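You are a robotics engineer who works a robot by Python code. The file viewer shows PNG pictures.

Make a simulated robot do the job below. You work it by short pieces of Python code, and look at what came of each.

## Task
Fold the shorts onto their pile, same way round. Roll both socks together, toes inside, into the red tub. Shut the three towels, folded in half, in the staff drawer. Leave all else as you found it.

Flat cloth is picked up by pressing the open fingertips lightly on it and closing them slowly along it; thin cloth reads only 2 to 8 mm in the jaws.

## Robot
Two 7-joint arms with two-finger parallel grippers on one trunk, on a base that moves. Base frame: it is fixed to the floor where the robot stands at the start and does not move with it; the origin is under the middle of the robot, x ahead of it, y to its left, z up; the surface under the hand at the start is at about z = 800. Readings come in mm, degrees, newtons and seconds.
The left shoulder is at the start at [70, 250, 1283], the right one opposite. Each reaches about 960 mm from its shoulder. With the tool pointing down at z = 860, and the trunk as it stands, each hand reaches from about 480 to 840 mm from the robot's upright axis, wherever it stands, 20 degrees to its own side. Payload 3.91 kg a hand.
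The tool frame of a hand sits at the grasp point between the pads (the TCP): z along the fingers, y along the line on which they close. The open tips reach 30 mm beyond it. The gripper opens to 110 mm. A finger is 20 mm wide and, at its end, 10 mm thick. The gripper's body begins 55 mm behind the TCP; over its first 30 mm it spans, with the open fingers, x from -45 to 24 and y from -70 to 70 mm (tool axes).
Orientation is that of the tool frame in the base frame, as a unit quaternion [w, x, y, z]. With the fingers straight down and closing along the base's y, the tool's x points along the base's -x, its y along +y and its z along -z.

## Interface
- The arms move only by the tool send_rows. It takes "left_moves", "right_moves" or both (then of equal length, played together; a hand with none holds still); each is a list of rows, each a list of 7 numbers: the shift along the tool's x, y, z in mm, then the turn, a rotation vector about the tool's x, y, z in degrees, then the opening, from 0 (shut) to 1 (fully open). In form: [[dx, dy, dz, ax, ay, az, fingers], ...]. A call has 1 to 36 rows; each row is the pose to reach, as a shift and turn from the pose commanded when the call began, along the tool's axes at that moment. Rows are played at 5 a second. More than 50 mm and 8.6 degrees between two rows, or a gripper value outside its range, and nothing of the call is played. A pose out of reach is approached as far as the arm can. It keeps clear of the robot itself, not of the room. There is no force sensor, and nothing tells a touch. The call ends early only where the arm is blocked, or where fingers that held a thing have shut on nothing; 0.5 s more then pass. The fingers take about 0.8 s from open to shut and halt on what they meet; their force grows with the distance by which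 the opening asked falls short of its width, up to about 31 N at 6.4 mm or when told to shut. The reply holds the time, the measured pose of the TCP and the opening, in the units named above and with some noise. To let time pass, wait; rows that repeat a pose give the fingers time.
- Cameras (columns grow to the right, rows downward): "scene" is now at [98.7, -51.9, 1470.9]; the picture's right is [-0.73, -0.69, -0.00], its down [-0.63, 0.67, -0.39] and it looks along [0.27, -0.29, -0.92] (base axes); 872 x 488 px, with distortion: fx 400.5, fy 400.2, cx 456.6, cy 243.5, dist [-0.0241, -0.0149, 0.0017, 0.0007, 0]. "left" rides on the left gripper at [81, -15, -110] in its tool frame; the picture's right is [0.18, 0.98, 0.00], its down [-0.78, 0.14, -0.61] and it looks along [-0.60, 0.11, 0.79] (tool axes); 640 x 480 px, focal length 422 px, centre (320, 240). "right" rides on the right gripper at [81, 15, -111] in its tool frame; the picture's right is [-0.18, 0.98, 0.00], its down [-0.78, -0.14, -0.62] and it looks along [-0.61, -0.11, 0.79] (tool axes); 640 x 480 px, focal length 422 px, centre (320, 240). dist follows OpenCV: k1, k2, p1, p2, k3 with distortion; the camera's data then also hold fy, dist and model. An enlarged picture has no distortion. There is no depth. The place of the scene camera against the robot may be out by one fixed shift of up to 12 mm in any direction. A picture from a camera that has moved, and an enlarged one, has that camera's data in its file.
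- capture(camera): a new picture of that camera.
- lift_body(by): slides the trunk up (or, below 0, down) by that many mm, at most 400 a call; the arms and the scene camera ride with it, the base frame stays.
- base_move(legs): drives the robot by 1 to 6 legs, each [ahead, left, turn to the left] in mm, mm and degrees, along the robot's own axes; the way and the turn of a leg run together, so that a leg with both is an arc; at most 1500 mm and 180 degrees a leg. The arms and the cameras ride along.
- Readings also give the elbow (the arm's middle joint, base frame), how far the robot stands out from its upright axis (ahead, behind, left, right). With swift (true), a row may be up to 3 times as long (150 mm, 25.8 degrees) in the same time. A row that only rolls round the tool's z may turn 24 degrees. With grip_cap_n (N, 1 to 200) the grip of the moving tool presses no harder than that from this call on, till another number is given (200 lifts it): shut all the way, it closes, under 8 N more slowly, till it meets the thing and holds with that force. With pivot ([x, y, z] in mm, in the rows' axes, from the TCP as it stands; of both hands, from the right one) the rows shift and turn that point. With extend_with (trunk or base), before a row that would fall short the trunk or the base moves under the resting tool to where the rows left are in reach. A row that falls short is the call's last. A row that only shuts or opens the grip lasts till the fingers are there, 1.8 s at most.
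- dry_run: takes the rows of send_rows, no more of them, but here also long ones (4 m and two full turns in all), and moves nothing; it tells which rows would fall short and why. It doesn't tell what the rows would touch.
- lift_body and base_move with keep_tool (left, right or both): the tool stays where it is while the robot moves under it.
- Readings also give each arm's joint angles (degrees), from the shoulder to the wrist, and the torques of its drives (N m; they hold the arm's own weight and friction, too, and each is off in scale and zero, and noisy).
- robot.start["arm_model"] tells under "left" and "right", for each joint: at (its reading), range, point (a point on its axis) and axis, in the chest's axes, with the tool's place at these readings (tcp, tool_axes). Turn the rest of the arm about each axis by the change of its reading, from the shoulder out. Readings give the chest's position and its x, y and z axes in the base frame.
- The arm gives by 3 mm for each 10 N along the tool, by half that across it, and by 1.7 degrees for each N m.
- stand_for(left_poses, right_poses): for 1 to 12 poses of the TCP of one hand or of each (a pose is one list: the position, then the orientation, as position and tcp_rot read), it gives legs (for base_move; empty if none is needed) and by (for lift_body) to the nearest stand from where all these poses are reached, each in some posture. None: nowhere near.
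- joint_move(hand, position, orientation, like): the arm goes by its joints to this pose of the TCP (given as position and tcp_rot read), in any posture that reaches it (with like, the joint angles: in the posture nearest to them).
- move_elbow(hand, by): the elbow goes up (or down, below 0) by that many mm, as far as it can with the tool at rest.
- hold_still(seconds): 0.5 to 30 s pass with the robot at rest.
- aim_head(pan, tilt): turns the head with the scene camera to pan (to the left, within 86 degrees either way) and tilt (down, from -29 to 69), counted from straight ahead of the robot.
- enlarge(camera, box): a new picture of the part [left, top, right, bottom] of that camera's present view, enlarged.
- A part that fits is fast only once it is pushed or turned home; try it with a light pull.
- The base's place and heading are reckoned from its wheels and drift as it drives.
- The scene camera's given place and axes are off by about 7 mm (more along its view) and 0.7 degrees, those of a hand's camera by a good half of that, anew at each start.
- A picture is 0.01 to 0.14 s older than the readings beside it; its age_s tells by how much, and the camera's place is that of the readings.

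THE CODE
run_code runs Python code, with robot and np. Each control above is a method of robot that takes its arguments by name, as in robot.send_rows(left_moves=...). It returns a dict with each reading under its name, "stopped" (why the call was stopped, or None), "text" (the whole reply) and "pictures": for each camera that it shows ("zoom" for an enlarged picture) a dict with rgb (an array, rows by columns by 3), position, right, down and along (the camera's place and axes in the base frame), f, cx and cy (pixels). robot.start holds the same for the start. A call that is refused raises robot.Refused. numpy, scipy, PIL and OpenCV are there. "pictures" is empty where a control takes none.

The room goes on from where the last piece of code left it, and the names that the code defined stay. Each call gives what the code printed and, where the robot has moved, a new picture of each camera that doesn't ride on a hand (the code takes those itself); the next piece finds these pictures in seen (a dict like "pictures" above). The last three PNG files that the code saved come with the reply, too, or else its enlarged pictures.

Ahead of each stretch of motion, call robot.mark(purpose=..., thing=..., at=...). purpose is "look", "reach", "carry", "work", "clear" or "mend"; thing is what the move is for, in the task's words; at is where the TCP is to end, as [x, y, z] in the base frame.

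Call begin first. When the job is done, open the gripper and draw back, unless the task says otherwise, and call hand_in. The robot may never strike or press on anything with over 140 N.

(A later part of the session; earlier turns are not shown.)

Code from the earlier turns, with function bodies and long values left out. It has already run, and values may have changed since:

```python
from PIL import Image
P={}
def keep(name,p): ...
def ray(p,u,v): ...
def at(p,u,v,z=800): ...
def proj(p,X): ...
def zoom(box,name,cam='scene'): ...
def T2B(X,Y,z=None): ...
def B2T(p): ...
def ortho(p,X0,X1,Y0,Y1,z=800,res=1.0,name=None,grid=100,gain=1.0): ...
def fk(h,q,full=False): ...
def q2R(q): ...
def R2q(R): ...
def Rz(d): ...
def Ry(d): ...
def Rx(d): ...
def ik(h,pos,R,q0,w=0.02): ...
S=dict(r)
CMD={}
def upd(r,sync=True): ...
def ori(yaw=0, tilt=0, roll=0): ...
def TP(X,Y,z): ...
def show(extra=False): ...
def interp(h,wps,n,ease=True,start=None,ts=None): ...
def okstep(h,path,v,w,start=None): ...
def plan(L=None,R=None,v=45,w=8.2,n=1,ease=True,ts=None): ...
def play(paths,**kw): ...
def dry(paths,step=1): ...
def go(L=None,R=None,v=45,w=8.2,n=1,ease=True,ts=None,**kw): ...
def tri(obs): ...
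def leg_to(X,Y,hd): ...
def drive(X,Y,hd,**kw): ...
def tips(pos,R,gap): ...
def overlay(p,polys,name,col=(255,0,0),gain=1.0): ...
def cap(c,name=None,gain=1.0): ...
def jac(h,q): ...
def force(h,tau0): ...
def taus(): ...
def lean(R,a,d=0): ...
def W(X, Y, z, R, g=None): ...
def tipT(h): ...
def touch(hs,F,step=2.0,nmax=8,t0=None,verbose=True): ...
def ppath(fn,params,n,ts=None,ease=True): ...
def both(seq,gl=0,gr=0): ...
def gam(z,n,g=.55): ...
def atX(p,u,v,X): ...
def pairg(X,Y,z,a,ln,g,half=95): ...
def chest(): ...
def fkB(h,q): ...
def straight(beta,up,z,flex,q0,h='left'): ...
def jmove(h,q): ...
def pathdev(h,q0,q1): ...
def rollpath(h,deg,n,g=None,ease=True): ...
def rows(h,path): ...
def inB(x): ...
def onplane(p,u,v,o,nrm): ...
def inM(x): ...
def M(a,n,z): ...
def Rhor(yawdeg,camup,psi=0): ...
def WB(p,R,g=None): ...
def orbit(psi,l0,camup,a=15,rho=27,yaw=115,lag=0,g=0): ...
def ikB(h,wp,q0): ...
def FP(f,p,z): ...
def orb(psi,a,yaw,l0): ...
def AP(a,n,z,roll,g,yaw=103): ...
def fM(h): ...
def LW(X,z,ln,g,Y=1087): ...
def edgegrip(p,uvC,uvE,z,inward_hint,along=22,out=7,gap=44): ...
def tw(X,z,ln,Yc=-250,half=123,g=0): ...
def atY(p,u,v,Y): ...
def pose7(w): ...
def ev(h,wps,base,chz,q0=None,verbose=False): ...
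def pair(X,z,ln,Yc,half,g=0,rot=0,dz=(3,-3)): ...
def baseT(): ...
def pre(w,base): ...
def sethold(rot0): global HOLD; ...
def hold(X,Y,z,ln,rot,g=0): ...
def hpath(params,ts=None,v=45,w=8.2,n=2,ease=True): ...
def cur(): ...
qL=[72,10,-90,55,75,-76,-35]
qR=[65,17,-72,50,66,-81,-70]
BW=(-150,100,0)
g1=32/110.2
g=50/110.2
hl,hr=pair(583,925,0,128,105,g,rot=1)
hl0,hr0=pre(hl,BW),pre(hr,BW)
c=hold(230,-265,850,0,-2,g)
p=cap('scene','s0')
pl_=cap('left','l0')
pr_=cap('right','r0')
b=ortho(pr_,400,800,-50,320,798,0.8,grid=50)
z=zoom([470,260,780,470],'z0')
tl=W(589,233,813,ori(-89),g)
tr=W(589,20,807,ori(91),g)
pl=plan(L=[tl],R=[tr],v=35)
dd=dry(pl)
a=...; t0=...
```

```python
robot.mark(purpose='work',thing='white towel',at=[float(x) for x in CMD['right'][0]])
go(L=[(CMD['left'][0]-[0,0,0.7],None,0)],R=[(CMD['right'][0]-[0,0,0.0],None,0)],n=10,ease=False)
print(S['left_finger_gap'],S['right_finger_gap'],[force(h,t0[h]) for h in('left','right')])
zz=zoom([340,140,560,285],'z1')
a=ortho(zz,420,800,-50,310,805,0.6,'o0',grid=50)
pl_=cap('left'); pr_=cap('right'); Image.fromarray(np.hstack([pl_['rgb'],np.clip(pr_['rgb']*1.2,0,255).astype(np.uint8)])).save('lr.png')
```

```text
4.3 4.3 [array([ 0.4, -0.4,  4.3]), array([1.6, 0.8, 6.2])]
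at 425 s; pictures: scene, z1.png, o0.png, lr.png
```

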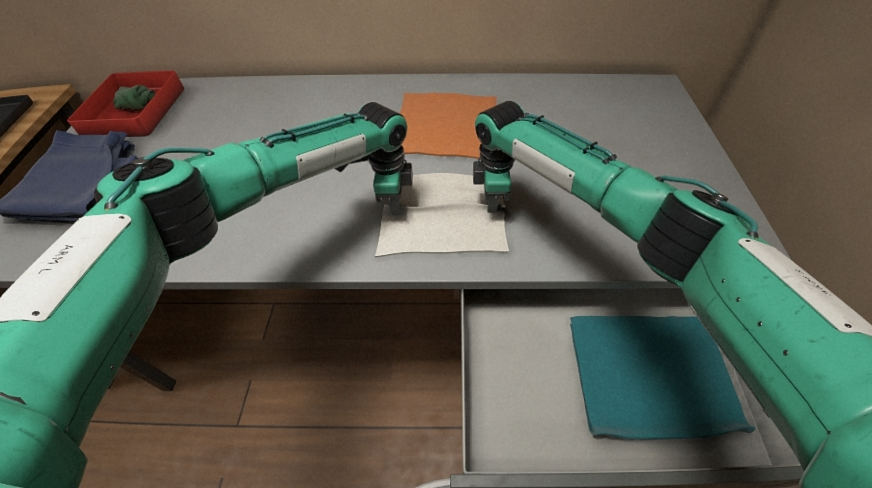

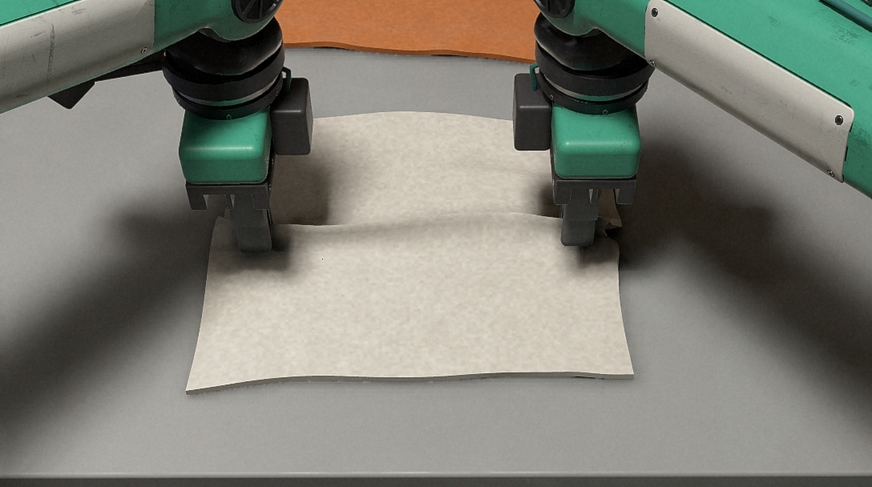

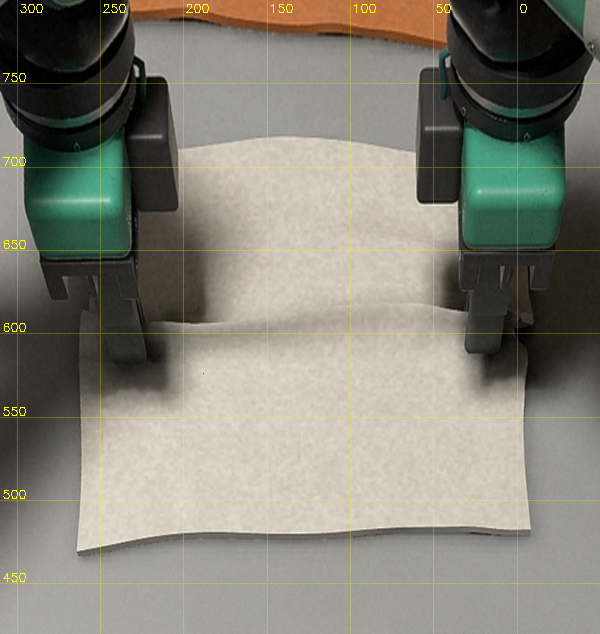

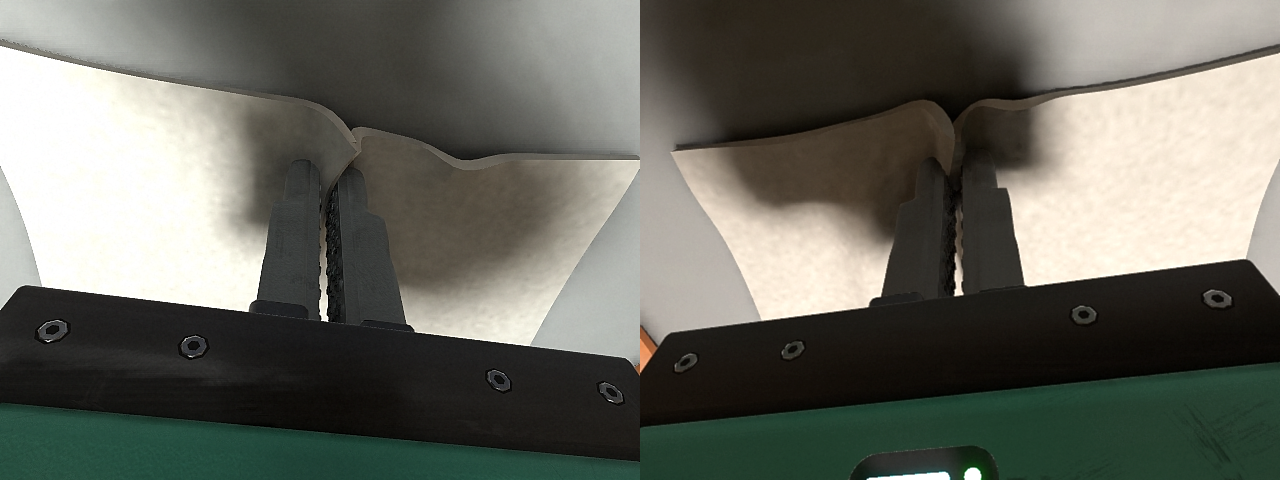

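```python
p=P['s0']; print([B2T(at(p,*uv,761)) for uv in [(464,292),(464,470),(800,467)]],[B2T(at(p,*uv,674)) for uv in [(571,317),(592,437)]])
m=sethold(1)
pl=hpath([(m[0],m[1],m[2],0,1),(m[0]-4,m[1],880,2,1),(m[0]-25,m[1]-8,952,7,1),(470,30,962,12,0.5),(385,-52,930,14,0),(376,-66,830,14,0)],ts=[0.2,0.38,0.58,0.78,1],v=32)
dd=dry(pl)
for w in pl['left']: print(B2T(w[0]+30*w[1][:,2]).round(0),end=' ')
if 'every row' in dd['text']:
    robot.mark(purpose='carry',thing='white towel',at=[float(x) for x in hold(255,-66,686,15,0)[1][0]])
    play(pl); show()
    z=zoom([420,200,740,440],'z0'); gam(z,'z0',0.75)
    pl_=cap('left'); pr_=cap('right'); Image.fromarray(np.hstack([pl_['rgb'],np.clip(pr_['rgb']*1.2,0,255).astype(np.uint8)])).save('lr.png')
```

```text
[array([412.4,  83.5, 761. ]), array([ 94.2,  86.5, 761. ]), array([  88.7, -447.9,  761. ])] [array([ 401.8, -150.6,  674. ]), array([ 159.5, -147.9,  674. ])]
[589.  126.5 801.6] (array([  1.9, 106.5,   3.6]), array([  -1.9, -106.5,   -3.6]))
33 rows: every row is in reach
[589. 233. 812.] [589. 233. 819.] [589. 233. 827.] [588. 233. 836.] [588. 233. 846.] [587. 233. 856.] [586. 233. 868.] [585. 233. 880.] [584. 233. 893.] [581. 232. 910.] [578. 231. 927.] [573. 229. 943.] [567. 226. 954.] [558. 221. 958.] [543. 208. 961.] [524. 189. 963.] [502. 167. 965.] [481. 147. 966.] [463. 129. 965.] [444. 110. 962.] [424.  92. 957.] [406.  75. 950.] [394.  62. 942.] [387.  55. 934.] [385.  51. 926.] [383.  48. 915.] [381.  46. 903.] [380.  44. 891.] [379.  43. 878.] [378.  42. 866.] [378.  41. 854.] [378.  41. 843.] [378.  40. 834.] left T [370.   40.  863.6] yaw,tilt,roll [-90.1   0.1  13.9] gap 4.3 q [72.7, 10.5, -100.9, 96.3, 56.8, -78.4, 1.9] elb [ 296.1  402.9 1129.9] tau 
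right T [ 366.  -173.2  855.1] yaw,tilt,roll [ 90.  -0. -14.] gap 4.3 q [47.4, 55.5, -71.8, 114.8, 49.3, -76.2, -30.5] elb [ 103.4 -470.6 1092.9] tau 
base T [-150.7   95.7] hd 0.3 chest z 1251.7 out [560.0, 290.0, 360.0, 650.0] t 433.0 stopped None
at 433 s; pictures: scene, z0.png, lr.png
```

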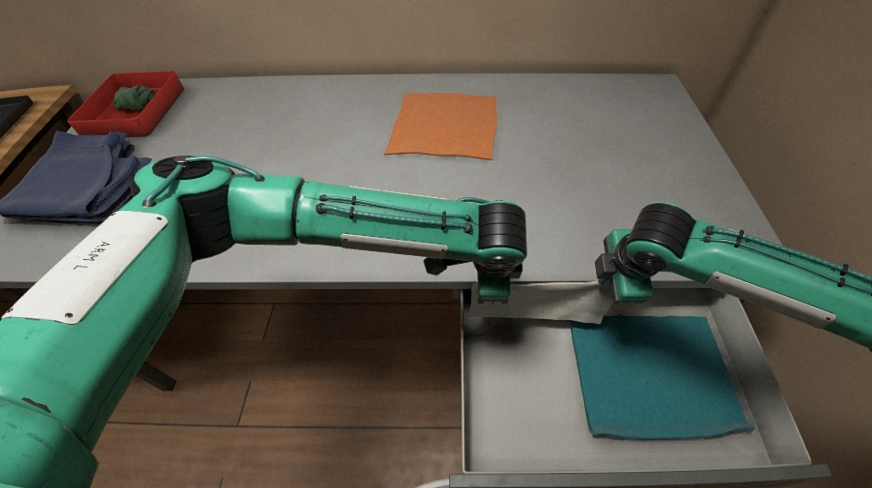

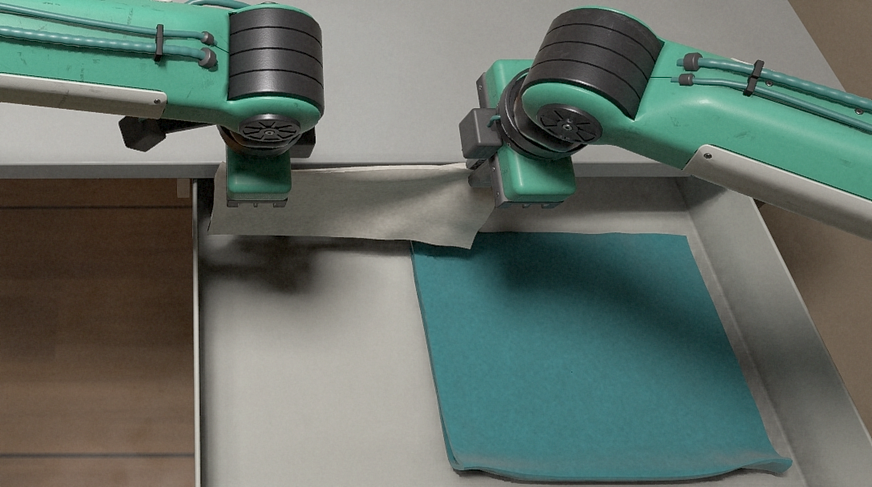

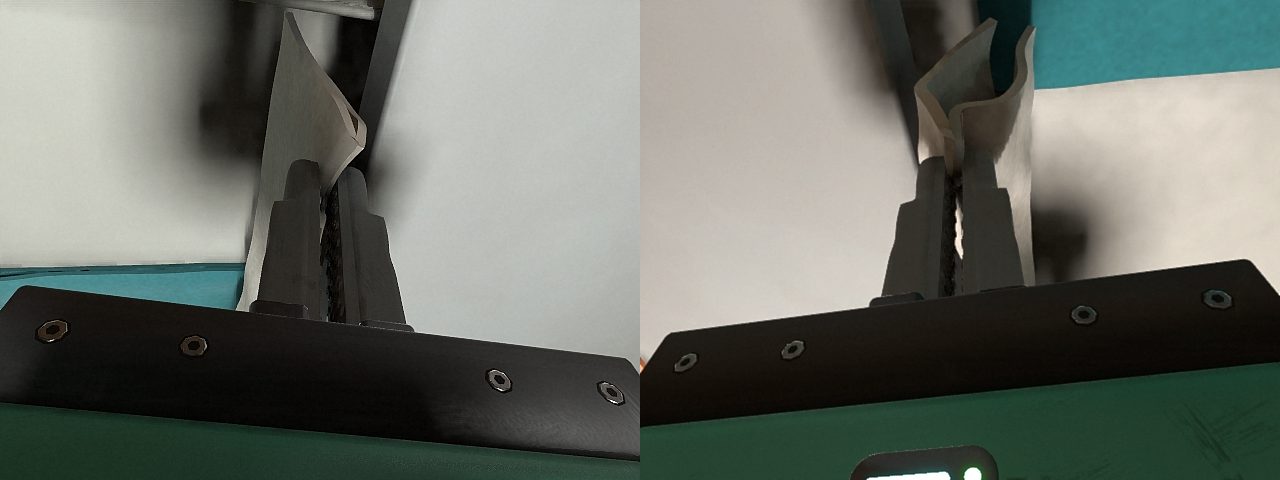

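```python
pl=hpath([(376,-66,830,14,0),(373,-66,805,17,0),(338,-66,785,20,0),(298,-66,760,21,0)],ts=[0.27,0.62,1],v=15)
dd=dry(pl)
if 'every row' in dd['text']:
    play(pl); show()
    z=zoom([420,240,700,440],'z0'); gam(z,'z0',0.75)
    pl_=cap('left'); pr_=cap('right'); Image.fromarray(np.hstack([pl_['rgb'],np.clip(pr_['rgb']*1.2,0,255).astype(np.uint8)])).save('lr.png')
```

```text
12 rows: every row is in reach
left T [288.5  40.2 792. ] yaw,tilt,roll [-90.1   0.3  20.8] gap 4.3 q [65.1, 9.0, -109.5, 103.0, 38.8, -79.8, 16.8] elb [ 276.5  392.5 1078.2] tau 
right T [ 284.5 -173.1  784. ] yaw,tilt,roll [ 90.1   0.3 -20.5] gap 4.3 q [35.1, 59.4, -77.4, 121.5, 27.6, -66.9, -18.4] elb [  51.7 -486.7 1073.9] tau 
base T [-150.7   95.7] hd 0.3 chest z 1250.8 out [510.0, 290.0, 360.0, 660.0] t 436.1 stopped None
at 437 s; pictures: scene, z0.png, lr.png
```

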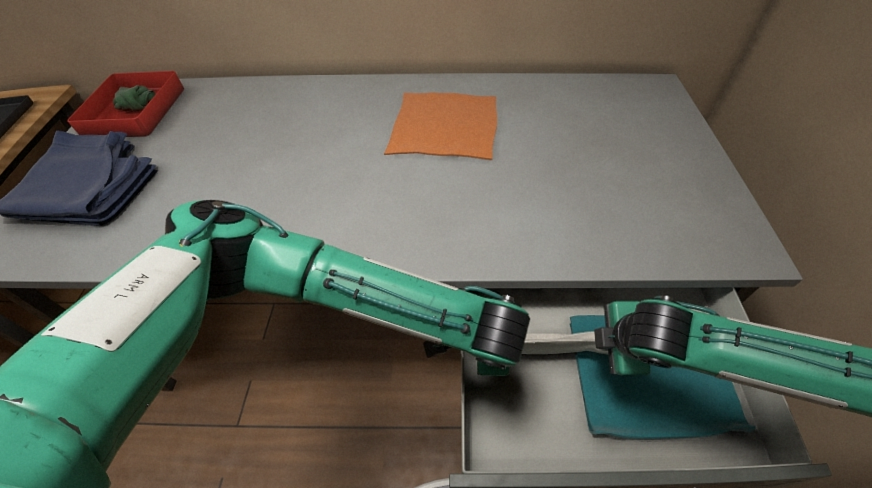

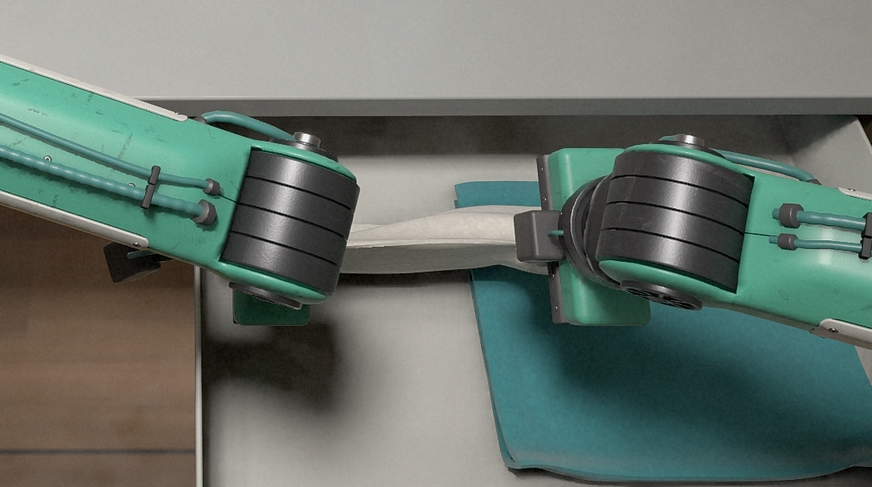

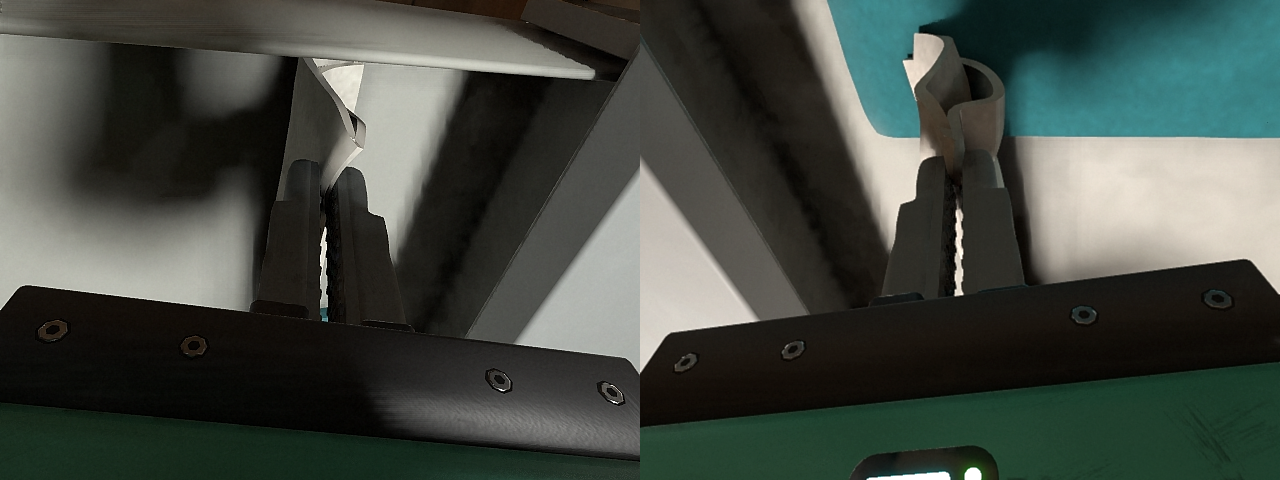

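```python
z=zoom([220,0,420,200],'z0','right'); gam(z,'z0',0.7)
z=zoom([240,20,420,200],'z1','left'); gam(z,'z1',0.8)
print([B2T(at(P['right'],*uv,672)) for uv in [(274,34),(263,62),(280,100)]],[B2T(at(P['left'],*uv,672)) for uv in [(363,66),(357,100)]])
```

```text
[array([ 344.9, -205.4,  672. ]), array([ 355.4, -191.9,  672. ]), array([ 350.6, -170.3,  672. ])] [array([355.3,  58.9, 672. ]), array([356.5,  39.7, 672. ])]
at 437 s; pictures: z0.png, z1.png
```

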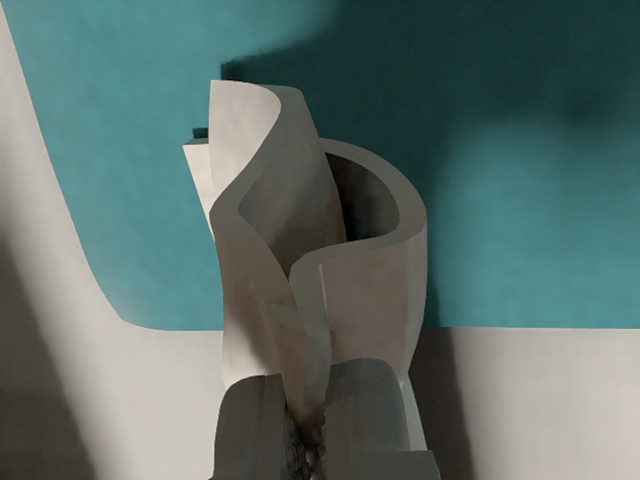

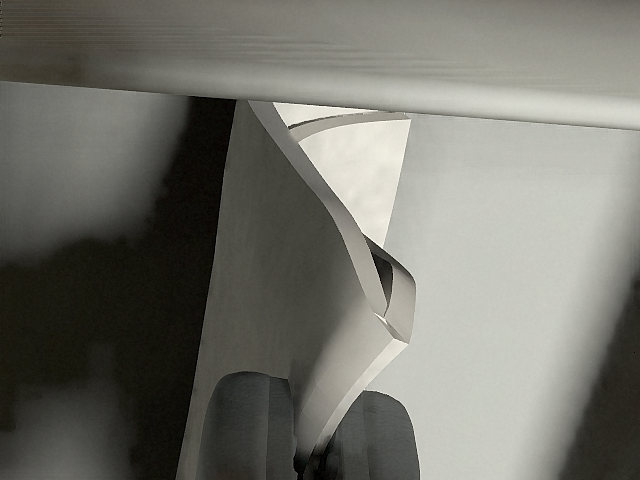

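```python
pl=hpath([(298,-66,760,21,0),(252,-66,712,21,0),(222,-66,687,20,0)],ts=[0.6,1],v=18)
dd=dry(pl)
if 'every row' in dd['text']:
    play(pl); show()
    print([np.array(S[h+'_position'])-CMD[h][0] for h in('left','right')])
    z=zoom([420,270,700,470],'z0'); gam(z,'z0',0.75)
    pl_=cap('left'); pr_=cap('right'); Image.fromarray(np.hstack([pl_['rgb'],np.clip(pr_['rgb']*1.2,0,255).astype(np.uint8)])).save('lr.png')
```

```text
8 rows: every row is in reach
left T [213.   40.4 718.6] yaw,tilt,roll [-90.1   0.2  20.1] gap 4.3 q [56.2, 6.6, -115.9, 101.3, 29.5, -79.5, 23.9] elb [ 245.6  376.6 1023. ] tau 
right T [ 209.  -172.3  711.9] yaw,tilt,roll [ 90.2   0.  -19.9] gap 4.3 q [24.3, 58.6, -81.2, 119.4, 13.2, -62.3, -10.9] elb [  17.1 -483.1 1047.9] tau 
base T [-150.7   95.7] hd 0.3 chest z 1252.1 out [480.0, 290.0, 350.0, 660.0] t 438.9 stopped None
[array([-0.6,  0.1, -0.2]), array([-0.7,  0.4,  0.4])]
at 439 s; pictures: scene, z0.png, lr.png
```

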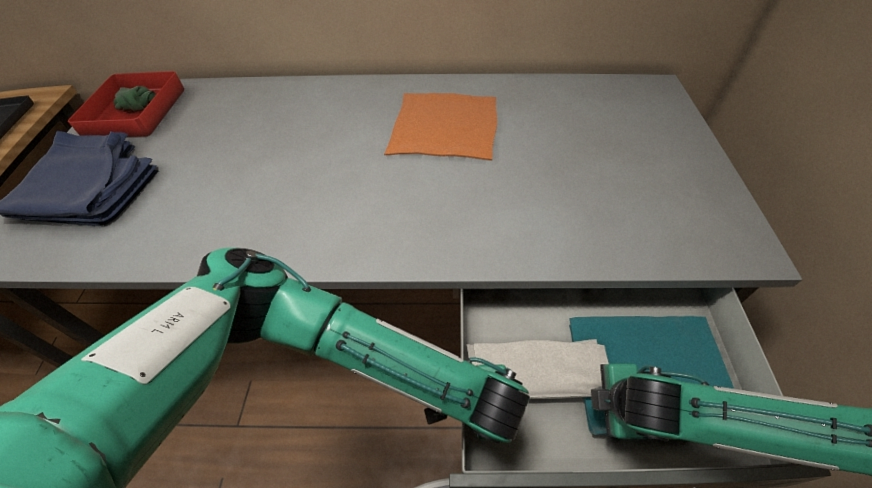

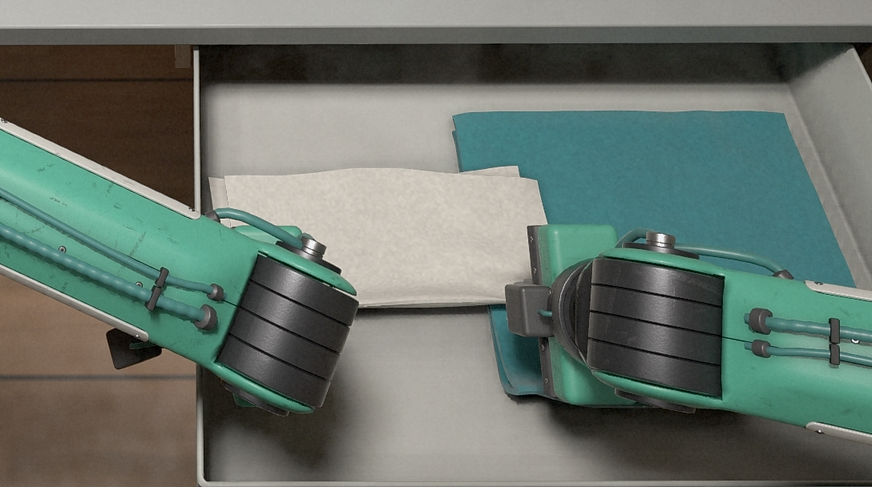

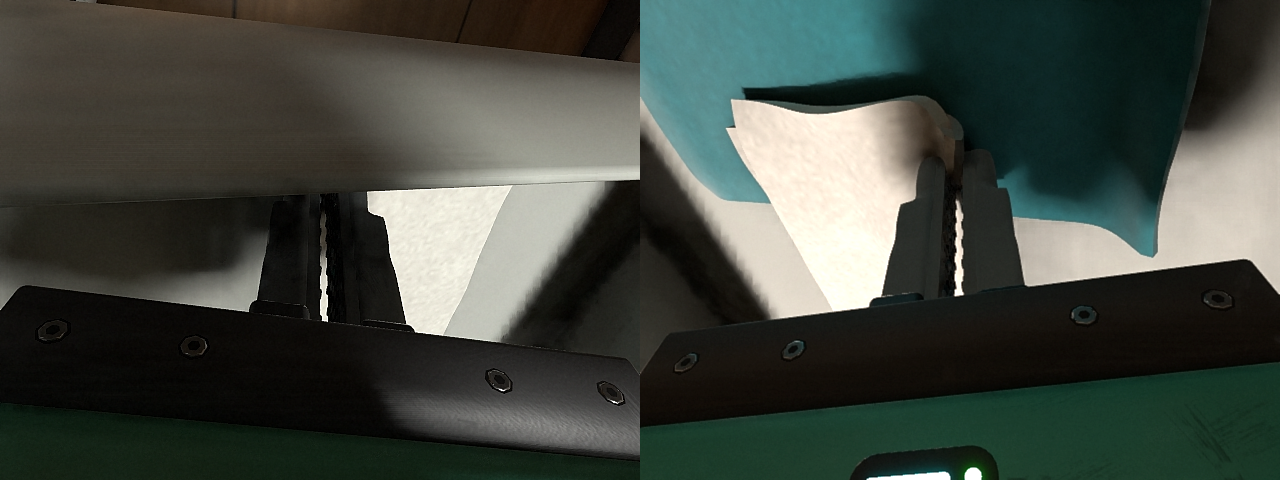

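```python
def colclear(b0,b1):
    # least clearance between the column outline and the drawer along an arc
    th=np.radians(b1[2]-b0[2]); h=np.radians(b0[2]); d=np.array(b1[:2])-np.array(b0[:2])
    d=np.array([np.cos(h)*d[0]+np.sin(h)*d[1],-np.sin(h)*d[0]+np.cos(h)*d[1]])
    V=lambda t:np.array([[np.sin(t),-(1-np.cos(t))],[1-np.cos(t),np.sin(t)]])/t if abs(t)>1e-6 else np.eye(2)
    v=np.linalg.solve(V(th),d); best=1e9
    for u in np.linspace(0,1,30):
        p=np.array(b0[:2])+Rz(b0[2])[:2,:2]@(V(th*u)@v*u); A=Rz(b0[2]+np.degrees(th*u))[:2,:2]
        for c in [(-45,y) for y in np.linspace(-105,105,8)]+[(x,-105) for x in np.linspace(-250,-45,8)]:
            q=p+A@np.array(c)
            for (x0,x1,y0,y1) in [(68,420,-490,107),(22,68,-290,-90)]:
                best=min(best,np.hypot(max(x0-q[0],0,q[0]-x1),max(y0-q[1],0,q[1]-y1)))
    return round(best)
for base in [(175,255,-12),(170,275,-12),(160,290,-14),(185,290,-12)]:
    seq=[pair(912,802,0,135,105,rot=-4.5),pair(905,925,0,135,105,rot=-4.5),pair(880,960,10,135,105,rot=-4.5)]
    print(base,colclear(baseT(),base),colclear(base,(-255,-65,-8)))
    ev('left',[s[0] for s in seq],base,1252,qL,True); ev('right',[s[1] for s in seq],base,1252,qR,True)
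base=(-255,-65,-8)
seq=[pair(378,830,14,-315,105),pair(222,690,20,-315,105),pair(140,680,-10,-305,120)]
ev('left',[s[0] for s in seq],base,1252,qL,True); ev('right',[s[1] for s in seq],base,1252,qR,True)
```

```text
(175, 255, -12) 33 22
left (np.float64(0.0), array([ 71.,  16., -89.,  51.,  78., -75., -45.]), array([ 673.,  497., 1123.]))
left (np.float64(0.0), array([ 79.,  21., -86.,  64.,  81., -85., -40.]), array([ 686.,  530., 1181.]))
left (np.float64(0.0), array([ 81.,  27., -87.,  81.,  73., -83., -28.]), array([ 681.,  572., 1196.]))
right (np.float64(0.0), array([ 67.,   1., -73.,  31.,  64., -78., -68.]), array([ 555.,  -63., 1102.]))
right (np.float64(0.0), array([ 73.,   8., -71.,  49.,  67., -91., -59.]), array([ 557., -117., 1144.]))
right (np.float64(0.0), array([ 71.,  17., -70.,  71.,  62., -89., -48.]), array([ 530., -176., 1137.]))
(170, 275, -12) 50 37
left (np.float64(0.0), array([ 71.,  12., -89.,  47.,  78., -75., -46.]), array([ 667.,  492., 1123.]))
left (np.float64(0.0), array([ 79.,  17., -86.,  60.,  81., -85., -40.]), array([ 682.,  527., 1181.]))
left (np.float64(0.0), array([ 81.,  24., -87.,  78.,  73., -83., -28.]), array([ 680.,  571., 1196.]))
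right (np.float64(0.0), array([ 67.,   1., -73.,  28.,  65., -78., -71.]), array([ 551.,  -45., 1105.]))
right (np.float64(0.0), array([ 73.,   9., -71.,  48.,  67., -91., -62.]), array([ 551., -102., 1146.]))
right (np.float64(0.0), array([ 72.,  18., -70.,  70.,  63., -89., -51.]), array([ 522., -164., 1139.]))
(160, 290, -14) 68 57
left (np.float64(0.0), array([ 71.,  12., -88.,  44.,  78., -75., -47.]), array([ 665.,  489., 1123.]))
left (np.float64(0.0), array([ 79.,  18., -86.,  58.,  81., -85., -40.]), array([ 681.,  526., 1182.]))
left (np.float64(0.0), array([ 81.,  24., -87.,  76.,  73., -83., -28.]), array([ 680.,  571., 1196.]))
right (np.float64(2.5), array([ 71., -10., -72.,   6.,  66., -73., -83.]), array([ 547.,   31., 1132.]))
right (np.float64(0.0), array([ 75.,   4., -71.,  39.,  67., -89., -67.]), array([ 540.,  -69., 1156.]))
right (np.float64(0.0), array([ 73.,  15., -70.,  64.,  63., -88., -55.]), array([ 508., -142., 1143.]))
(185, 290, -12) 54 39
left (np.float64(0.0), array([ 71.,  12., -89.,  50.,  77., -76., -43.]), array([ 682.,  506., 1121.]))
left (np.float64(0.0), array([ 79.,  17., -87.,  62.,  81., -86., -37.]), array([ 697.,  539., 1180.]))
left (np.float64(0.0), array([ 81.,  23., -87.,  79.,  73., -84., -25.]), array([ 696.,  579., 1195.]))
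right (np.float64(0.0), array([ 66.,   6., -73.,  37.,  65., -79., -67.]), array([ 554.,  -65., 1096.]))
right (np.float64(0.0), array([ 72.,  13., -71.,  53.,  67., -91., -60.]), array([ 555., -112., 1141.]))
right (np.float64(0.0), array([ 71.,  22., -70.,  74.,  63., -89., -50.]), array([ 525., -168., 1136.]))
left (np.float64(0.0), array([ 71.,   5., -94.,  72.,  60., -76., -10.]), array([ 224.,  138., 1122.]))
left (np.float64(0.0), array([  56.,    4., -105.,   83.,   36.,  -75.,   13.]), array([ 175.,  137., 1026.]))
left (np.float64(0.0), array([ 51.,   8., -96.,  83.,  63., -76.,  -3.]), array([ 159.,  171., 1002.]))
right (np.float64(0.0), array([ 56.,  41., -70.,  85.,  58., -73., -56.]), array([   5., -602., 1083.]))
right (np.float64(0.0), array([ 34.,  52., -73., 100.,  35., -55., -40.]), array([-115., -639., 1038.]))
right (np.float64(0.0), array([ 37.,  49., -74.,  95.,  60., -77., -52.]), array([ -93., -632., 1038.]))
at 439 s; pictures: none, as the robot has not moved
```

```python
BO=(185,290,-12)
g1=28/110.2
robot.mark(purpose='clear',thing='white towel',at=[float(x) for x in hold(195,-66,760,8,0)[1][0]])
a=hold(208,-66,689,13,0,g1)
go(L=[a[0]],R=[a[1]],n=4,ease=False)
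hl,hr=pair(905,930,0,135,105,g,rot=-4.5)
hl0,hr0=pre(hl,BO),pre(hr,BO)
a=hold(194,-66,697,8,0,g1); b=hold(192,-62,745,6,0,g1); c=hold(275,0,860,2,3,g)
pl=plan(L=[a[0],b[0],c[0],hl0],R=[a[1],b[1],c[1],hr0],ts=[0.13,0.27,0.53,1],v=42)
dd=dry(pl)
for w in pl['left']: print(B2T(w[0]+30*w[1][:,2]).round(0),end=' ')
if 'every row' in dd['text']:
    robot.mark(purpose='reach',thing='orange towel',at=[float(x) for x in hr[0]])
    play(pl); show()
    z=zoom([450,280,770,470],'z0'); gam(z,'z0',0.75)
```

```text
22 rows: every row is in reach
[206.  40. 693.] [202.  40. 694.] [198.  40. 697.] [196.  40. 701.] [195.  42. 711.] [195.  43. 729.] [194.  45. 750.] [199.  53. 774.] [213.  67. 803.] [234.  85. 831.] [258. 101. 855.] [284. 111. 870.] [312. 120. 883.] [342. 129. 895.] [374. 139. 905.] [406. 149. 914.] [438. 160. 921.] [470. 170. 926.] [499. 179. 930.] [527. 187. 932.] [551. 195. 933.] [572. 202. 933.] left T [571.5 201.3 963.3] yaw,tilt,roll [-82.3  -0.1  -0.1] gap 50.4 q [81.3, 18.4, -89.3, 65.1, 83.2, -84.6, -35.5] elb [ 299.6  455.4 1194. ] tau 
right T [600.5  -6.4 957.3] yaw,tilt,roll [97.6  0.2  0. ] gap 50.4 q [72.2, 13.6, -69.8, 56.5, 66.8, -92.9, -58.2] elb [ 297.3 -226.5 1139. ] tau 
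base T [-150.7   95.7] hd 0.3 chest z 1252.2 out [810.0, 290.0, 430.0, 410.0] t 446.5 stopped None
at 446 s; pictures: scene, z0.png
```

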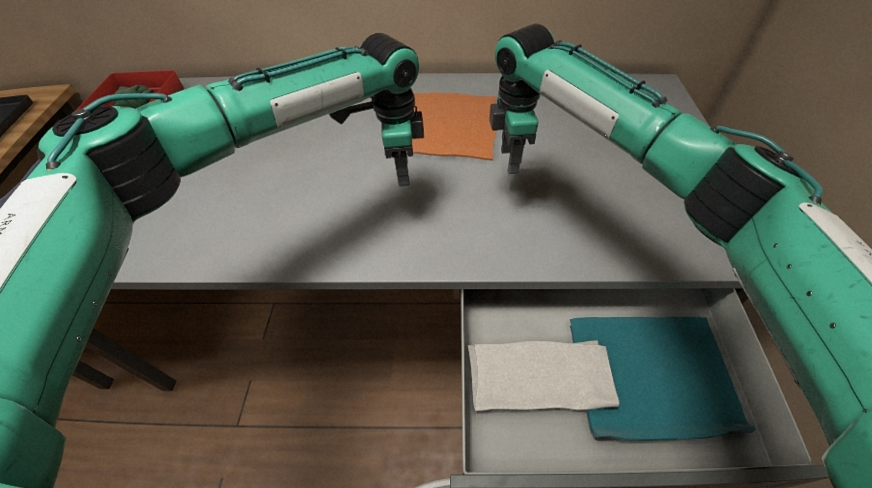

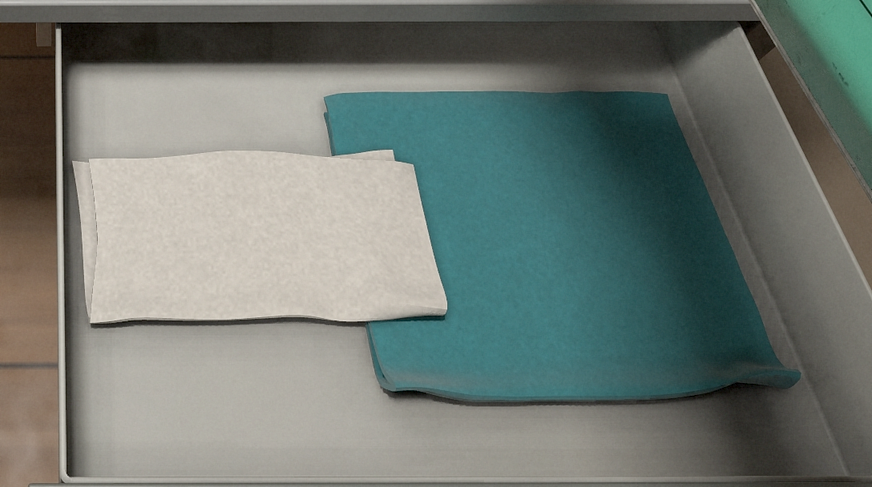

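```python
drive(*BO); show()
p=cap('scene','s0'); 
pl_=cap('left','l0'); pr_=cap('right','r0')
a=ortho(pl_,720,1120,-50,320,804,0.8,grid=50); b=ortho(pr_,720,1120,-50,320,798,0.8,grid=50)
Image.fromarray(np.hstack([a,b])).save('o1.png')
Image.fromarray(ortho(p,350,1220,-150,400,803,1.0,grid=50)).save('o0.png')
```

```text
left T [916.8 244.  962.5] yaw,tilt,roll [-94.2   0.   -0.2] gap 50.4 q [81.3, 18.5, -89.3, 65.5, 83.1, -84.6, -35.2] elb [ 702.   548.9 1194.9] tau 
right T [902.   35.  956.3] yaw,tilt,roll [85.6  0.1  0.1] gap 50.4 q [72.2, 13.8, -69.7, 56.9, 66.8, -93.0, -58.0] elb [ 558.4 -120.5 1139.1] tau 
base T [186.5 289.7] hd -11.7 chest z 1252.2 out [810.0, 290.0, 430.0, 410.0] t 448.9 stopped None
at 449 s; pictures: scene, r0.png, o1.png, o0.png
```

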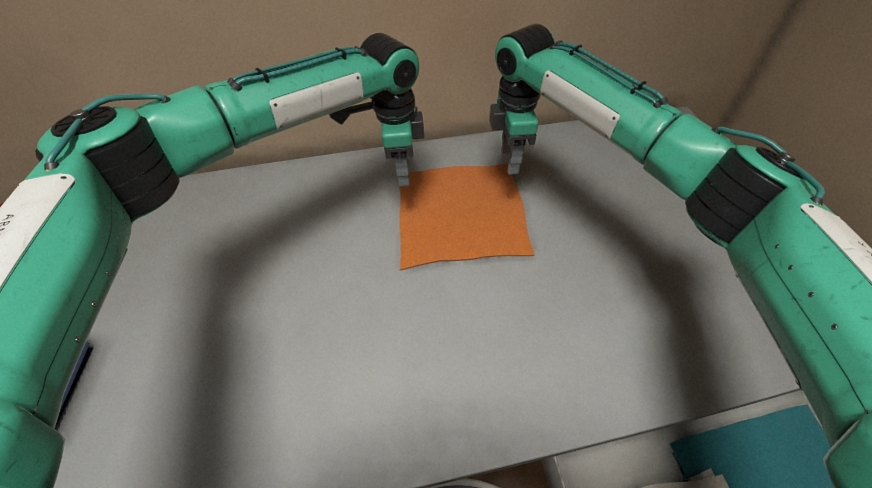

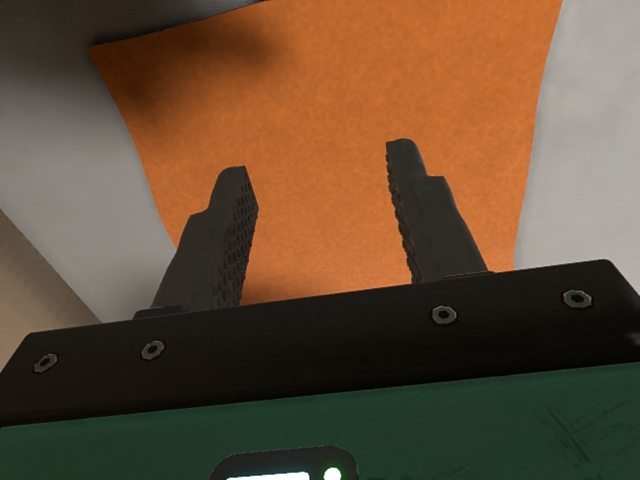

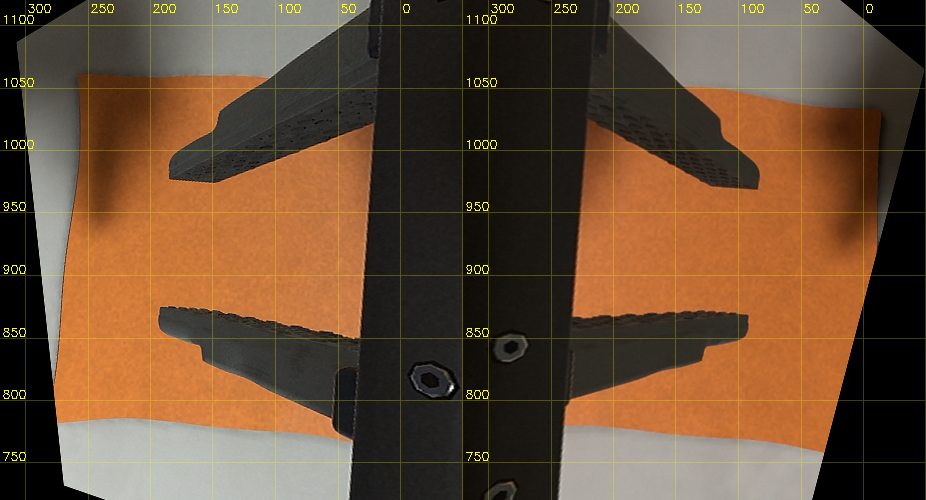

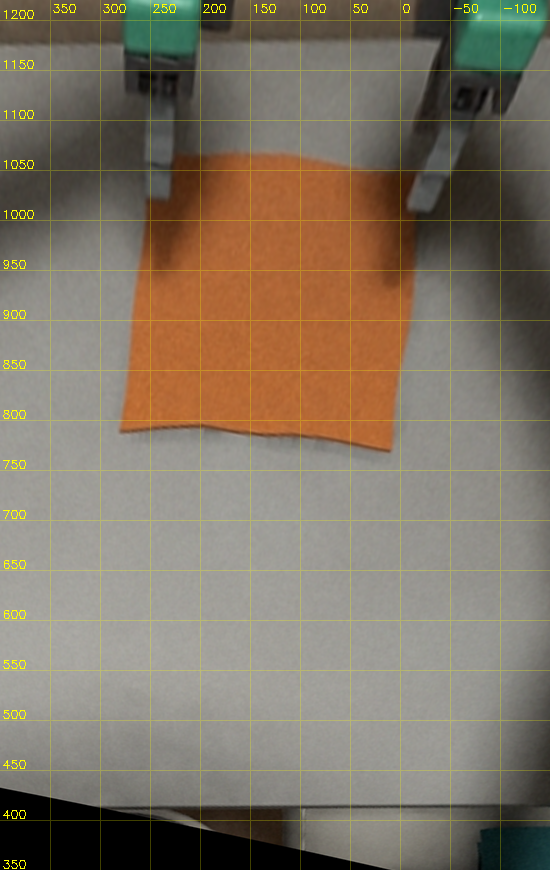

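```python
tl=W(926.5,235,813,ori(-94.8),g); tr=W(903,21,807,ori(85.2),g)
pl=plan(L=[tl],R=[tr],v=35); dd=dry(pl)
if 'every row' in dd['text']:
    robot.mark(purpose='reach',thing='orange towel',at=[float(x) for x in tr[0]-[0,0,7]])
    play(pl); t0=taus()
    go(L=[(tl[0]-[0,0,7],None,None)],R=[(tr[0]-[0,0,7.5],None,None)],n=2)
    F={h:force(h,t0[h]) for h in('left','right')}; print(F)
    hs=[h for h in F if F[h][2]<3.8]
    if hs: touch(hs,{'left':4,'right':4},step=1.5,nmax=4,t0=t0)
    for h in('left','right'): print(h,tipT(h),force(h,t0[h]))
    zz=zoom([360,140,580,285],'z1')
    a=ortho(zz,740,1100,-50,310,805,0.6,'o0',grid=50)
```

```text
5 rows: every row is in reach
{'left': array([ 0.7, -0.6,  2.7]), 'right': array([-0.5, -0.4,  3.4])}
left 834.5 837.0 [-0.4 -0.3  5.8]
right 828.0 831.9 [-0.3 -0.2  4.2]
left [925.1 234.  807. ] [-0.4 -0.3  5.8]
right [902.   20.  801.9] [-0.3 -0.2  4.2]
at 453 s; pictures: scene, z1.png, o0.png
```

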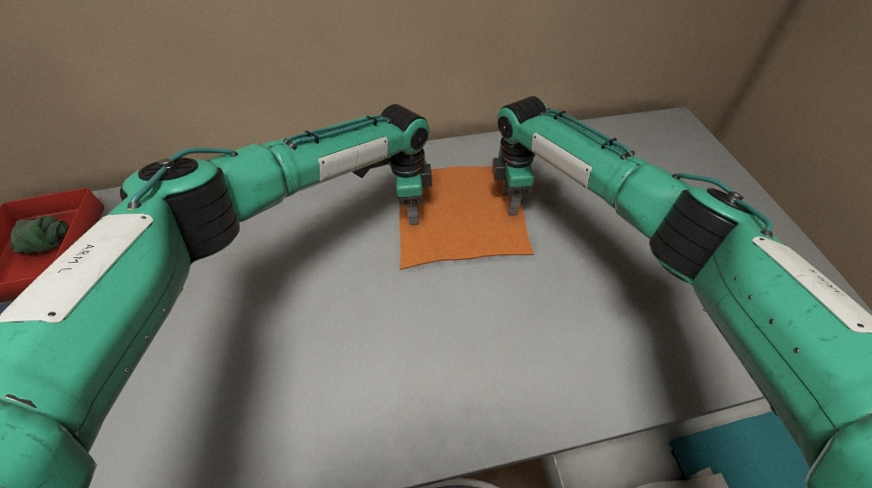

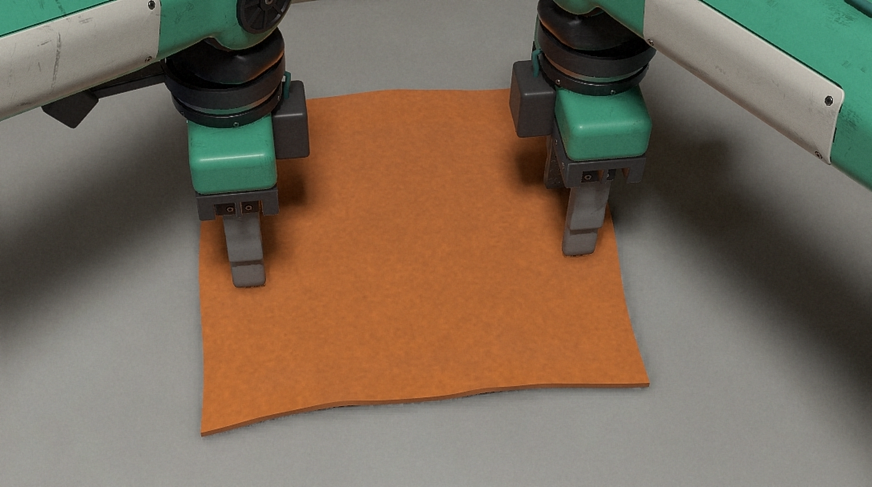

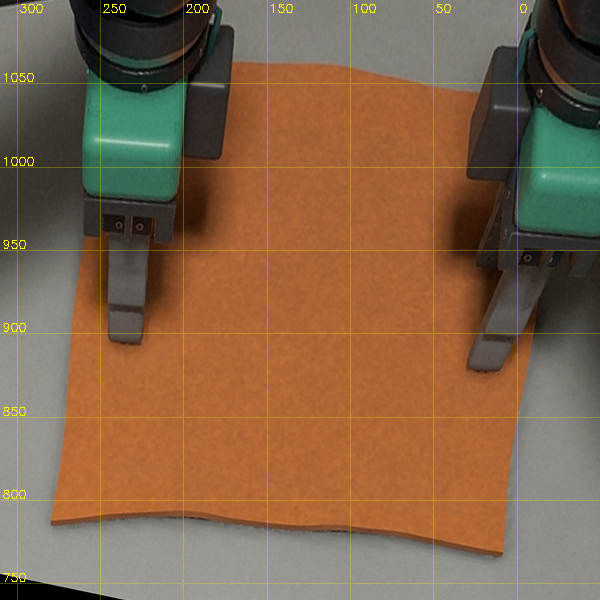

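```python
robot.mark(purpose='work',thing='orange towel',at=[float(x) for x in CMD['right'][0]])
go(L=[(CMD['left'][0],None,0)],R=[(CMD['right'][0]-[0,0,0.5],None,0)],n=10,ease=False)
print(S['left_finger_gap'],S['right_finger_gap'],[force(h,t0[h]) for h in('left','right')])
zz=zoom([360,140,580,285],'z1')
a=ortho(zz,740,1100,-50,310,805,0.6,'o0',grid=50)
pl_=cap('left'); pr_=cap('right'); Image.fromarray(np.hstack([pl_['rgb'],np.clip(pr_['rgb']*1.2,0,255).astype(np.uint8)])).save('lr.png')
```

```text
4.3 4.3 [array([-0.5, -0.2,  6.1]), array([-1.2, -1. ,  6.8])]
at 457 s; pictures: scene, z1.png, o0.png, lr.png
```

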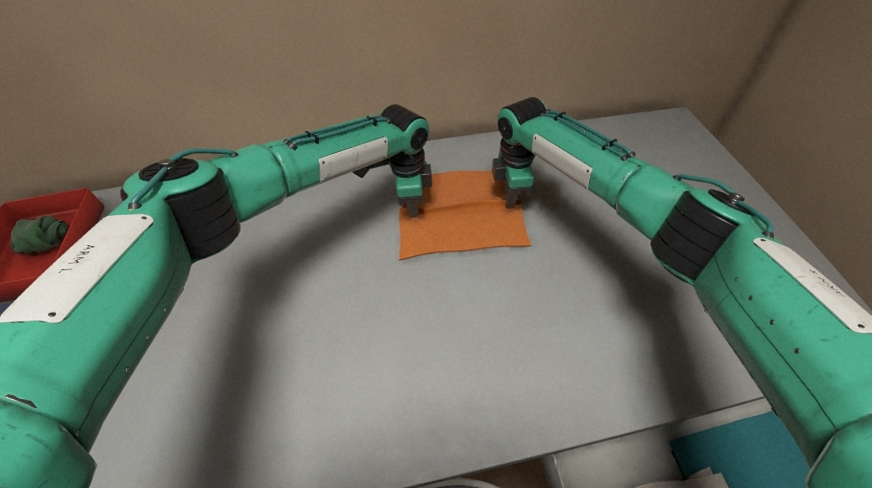

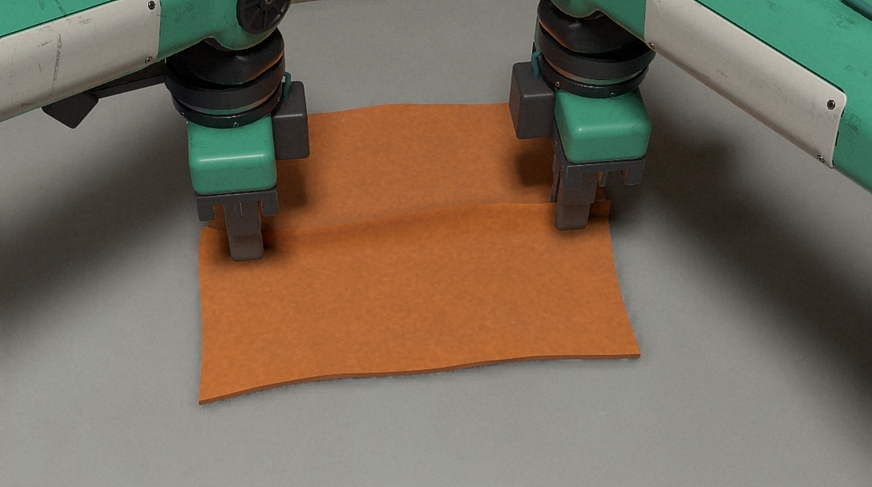

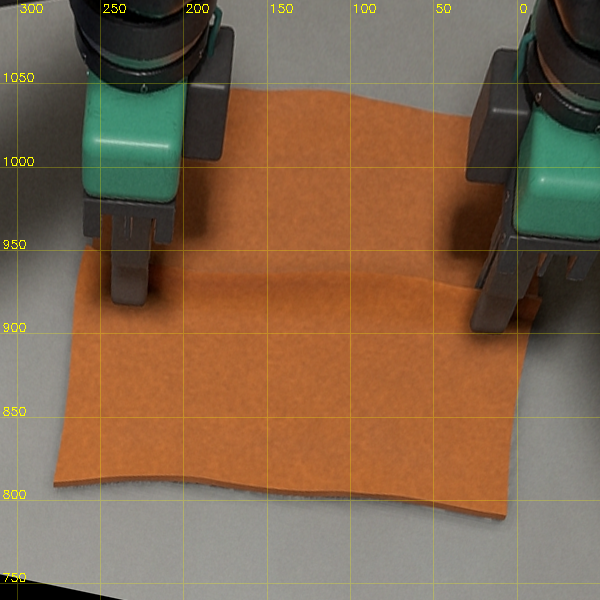

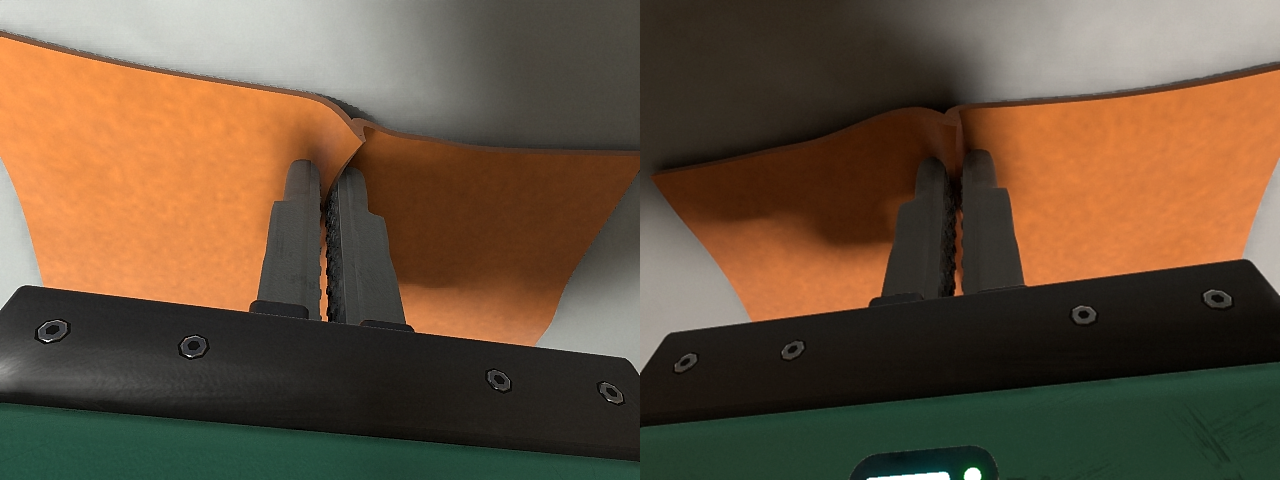

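```python
m=sethold(-4.8)
pl=hpath([(m[0],m[1],m[2],0,-4.8),(m[0]-4,m[1],880,2,-4.8),(m[0]-25,m[1]-15,952,7,-4.6),(805,0,965,13,-3.7)],ts=[0.3,0.57,1],v=32)
dd=dry(pl)
if 'every row' in dd['text']:
    robot.mark(purpose='carry',thing='orange towel',at=[float(x) for x in hold(222,-315,695,20,0)[1][0]])
    play(pl); print(S['left_finger_gap'],S['right_finger_gap'])
    p=cap('scene','s0')
    if min(S['left_finger_gap'],S['right_finger_gap'])>2:
        drive(-255,-62,-8); show()
        p=cap('scene'); ortho(p,0,600,-600,200,762,1.0,'o0',grid=50,gain=1.2)
        pl_=cap('left'); pr_=cap('right'); Image.fromarray(np.hstack([pl_['rgb'],np.clip(pr_['rgb']*1.2,0,255).astype(np.uint8)])).save('lr.png')
```

```text
[914.8 128.  801. ] (array([  2.8, 107.6,   3.5]), array([  -2.8, -107.6,   -3.5]))
14 rows: every row is in reach
4.3 4.3
left T [ 372.2 -198.1  997.3] yaw,tilt,roll [-89.5   0.1  12.8] gap 4.3 q [84.4, 8.3, -92.1, 80.6, 71.9, -84.1, -8.1] elb [ 241.9  163.9 1212.2] tau 
right T [ 367.9 -413.6  991.4] yaw,tilt,roll [ 90.2  -0.  -13. ] gap 4.3 q [65.2, 44.3, -64.8, 93.8, 64.9, -87.4, -53.9] elb [  12.9 -616.5 1134. ] tau 
base T [-259.6  -59.9] hd -7.8 chest z 1251.6 out [720.0, 290.0, 350.0, 600.0] t 464.5 stopped None
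at 465 s; pictures: scene, s0.png, o0.png, lr.png
```

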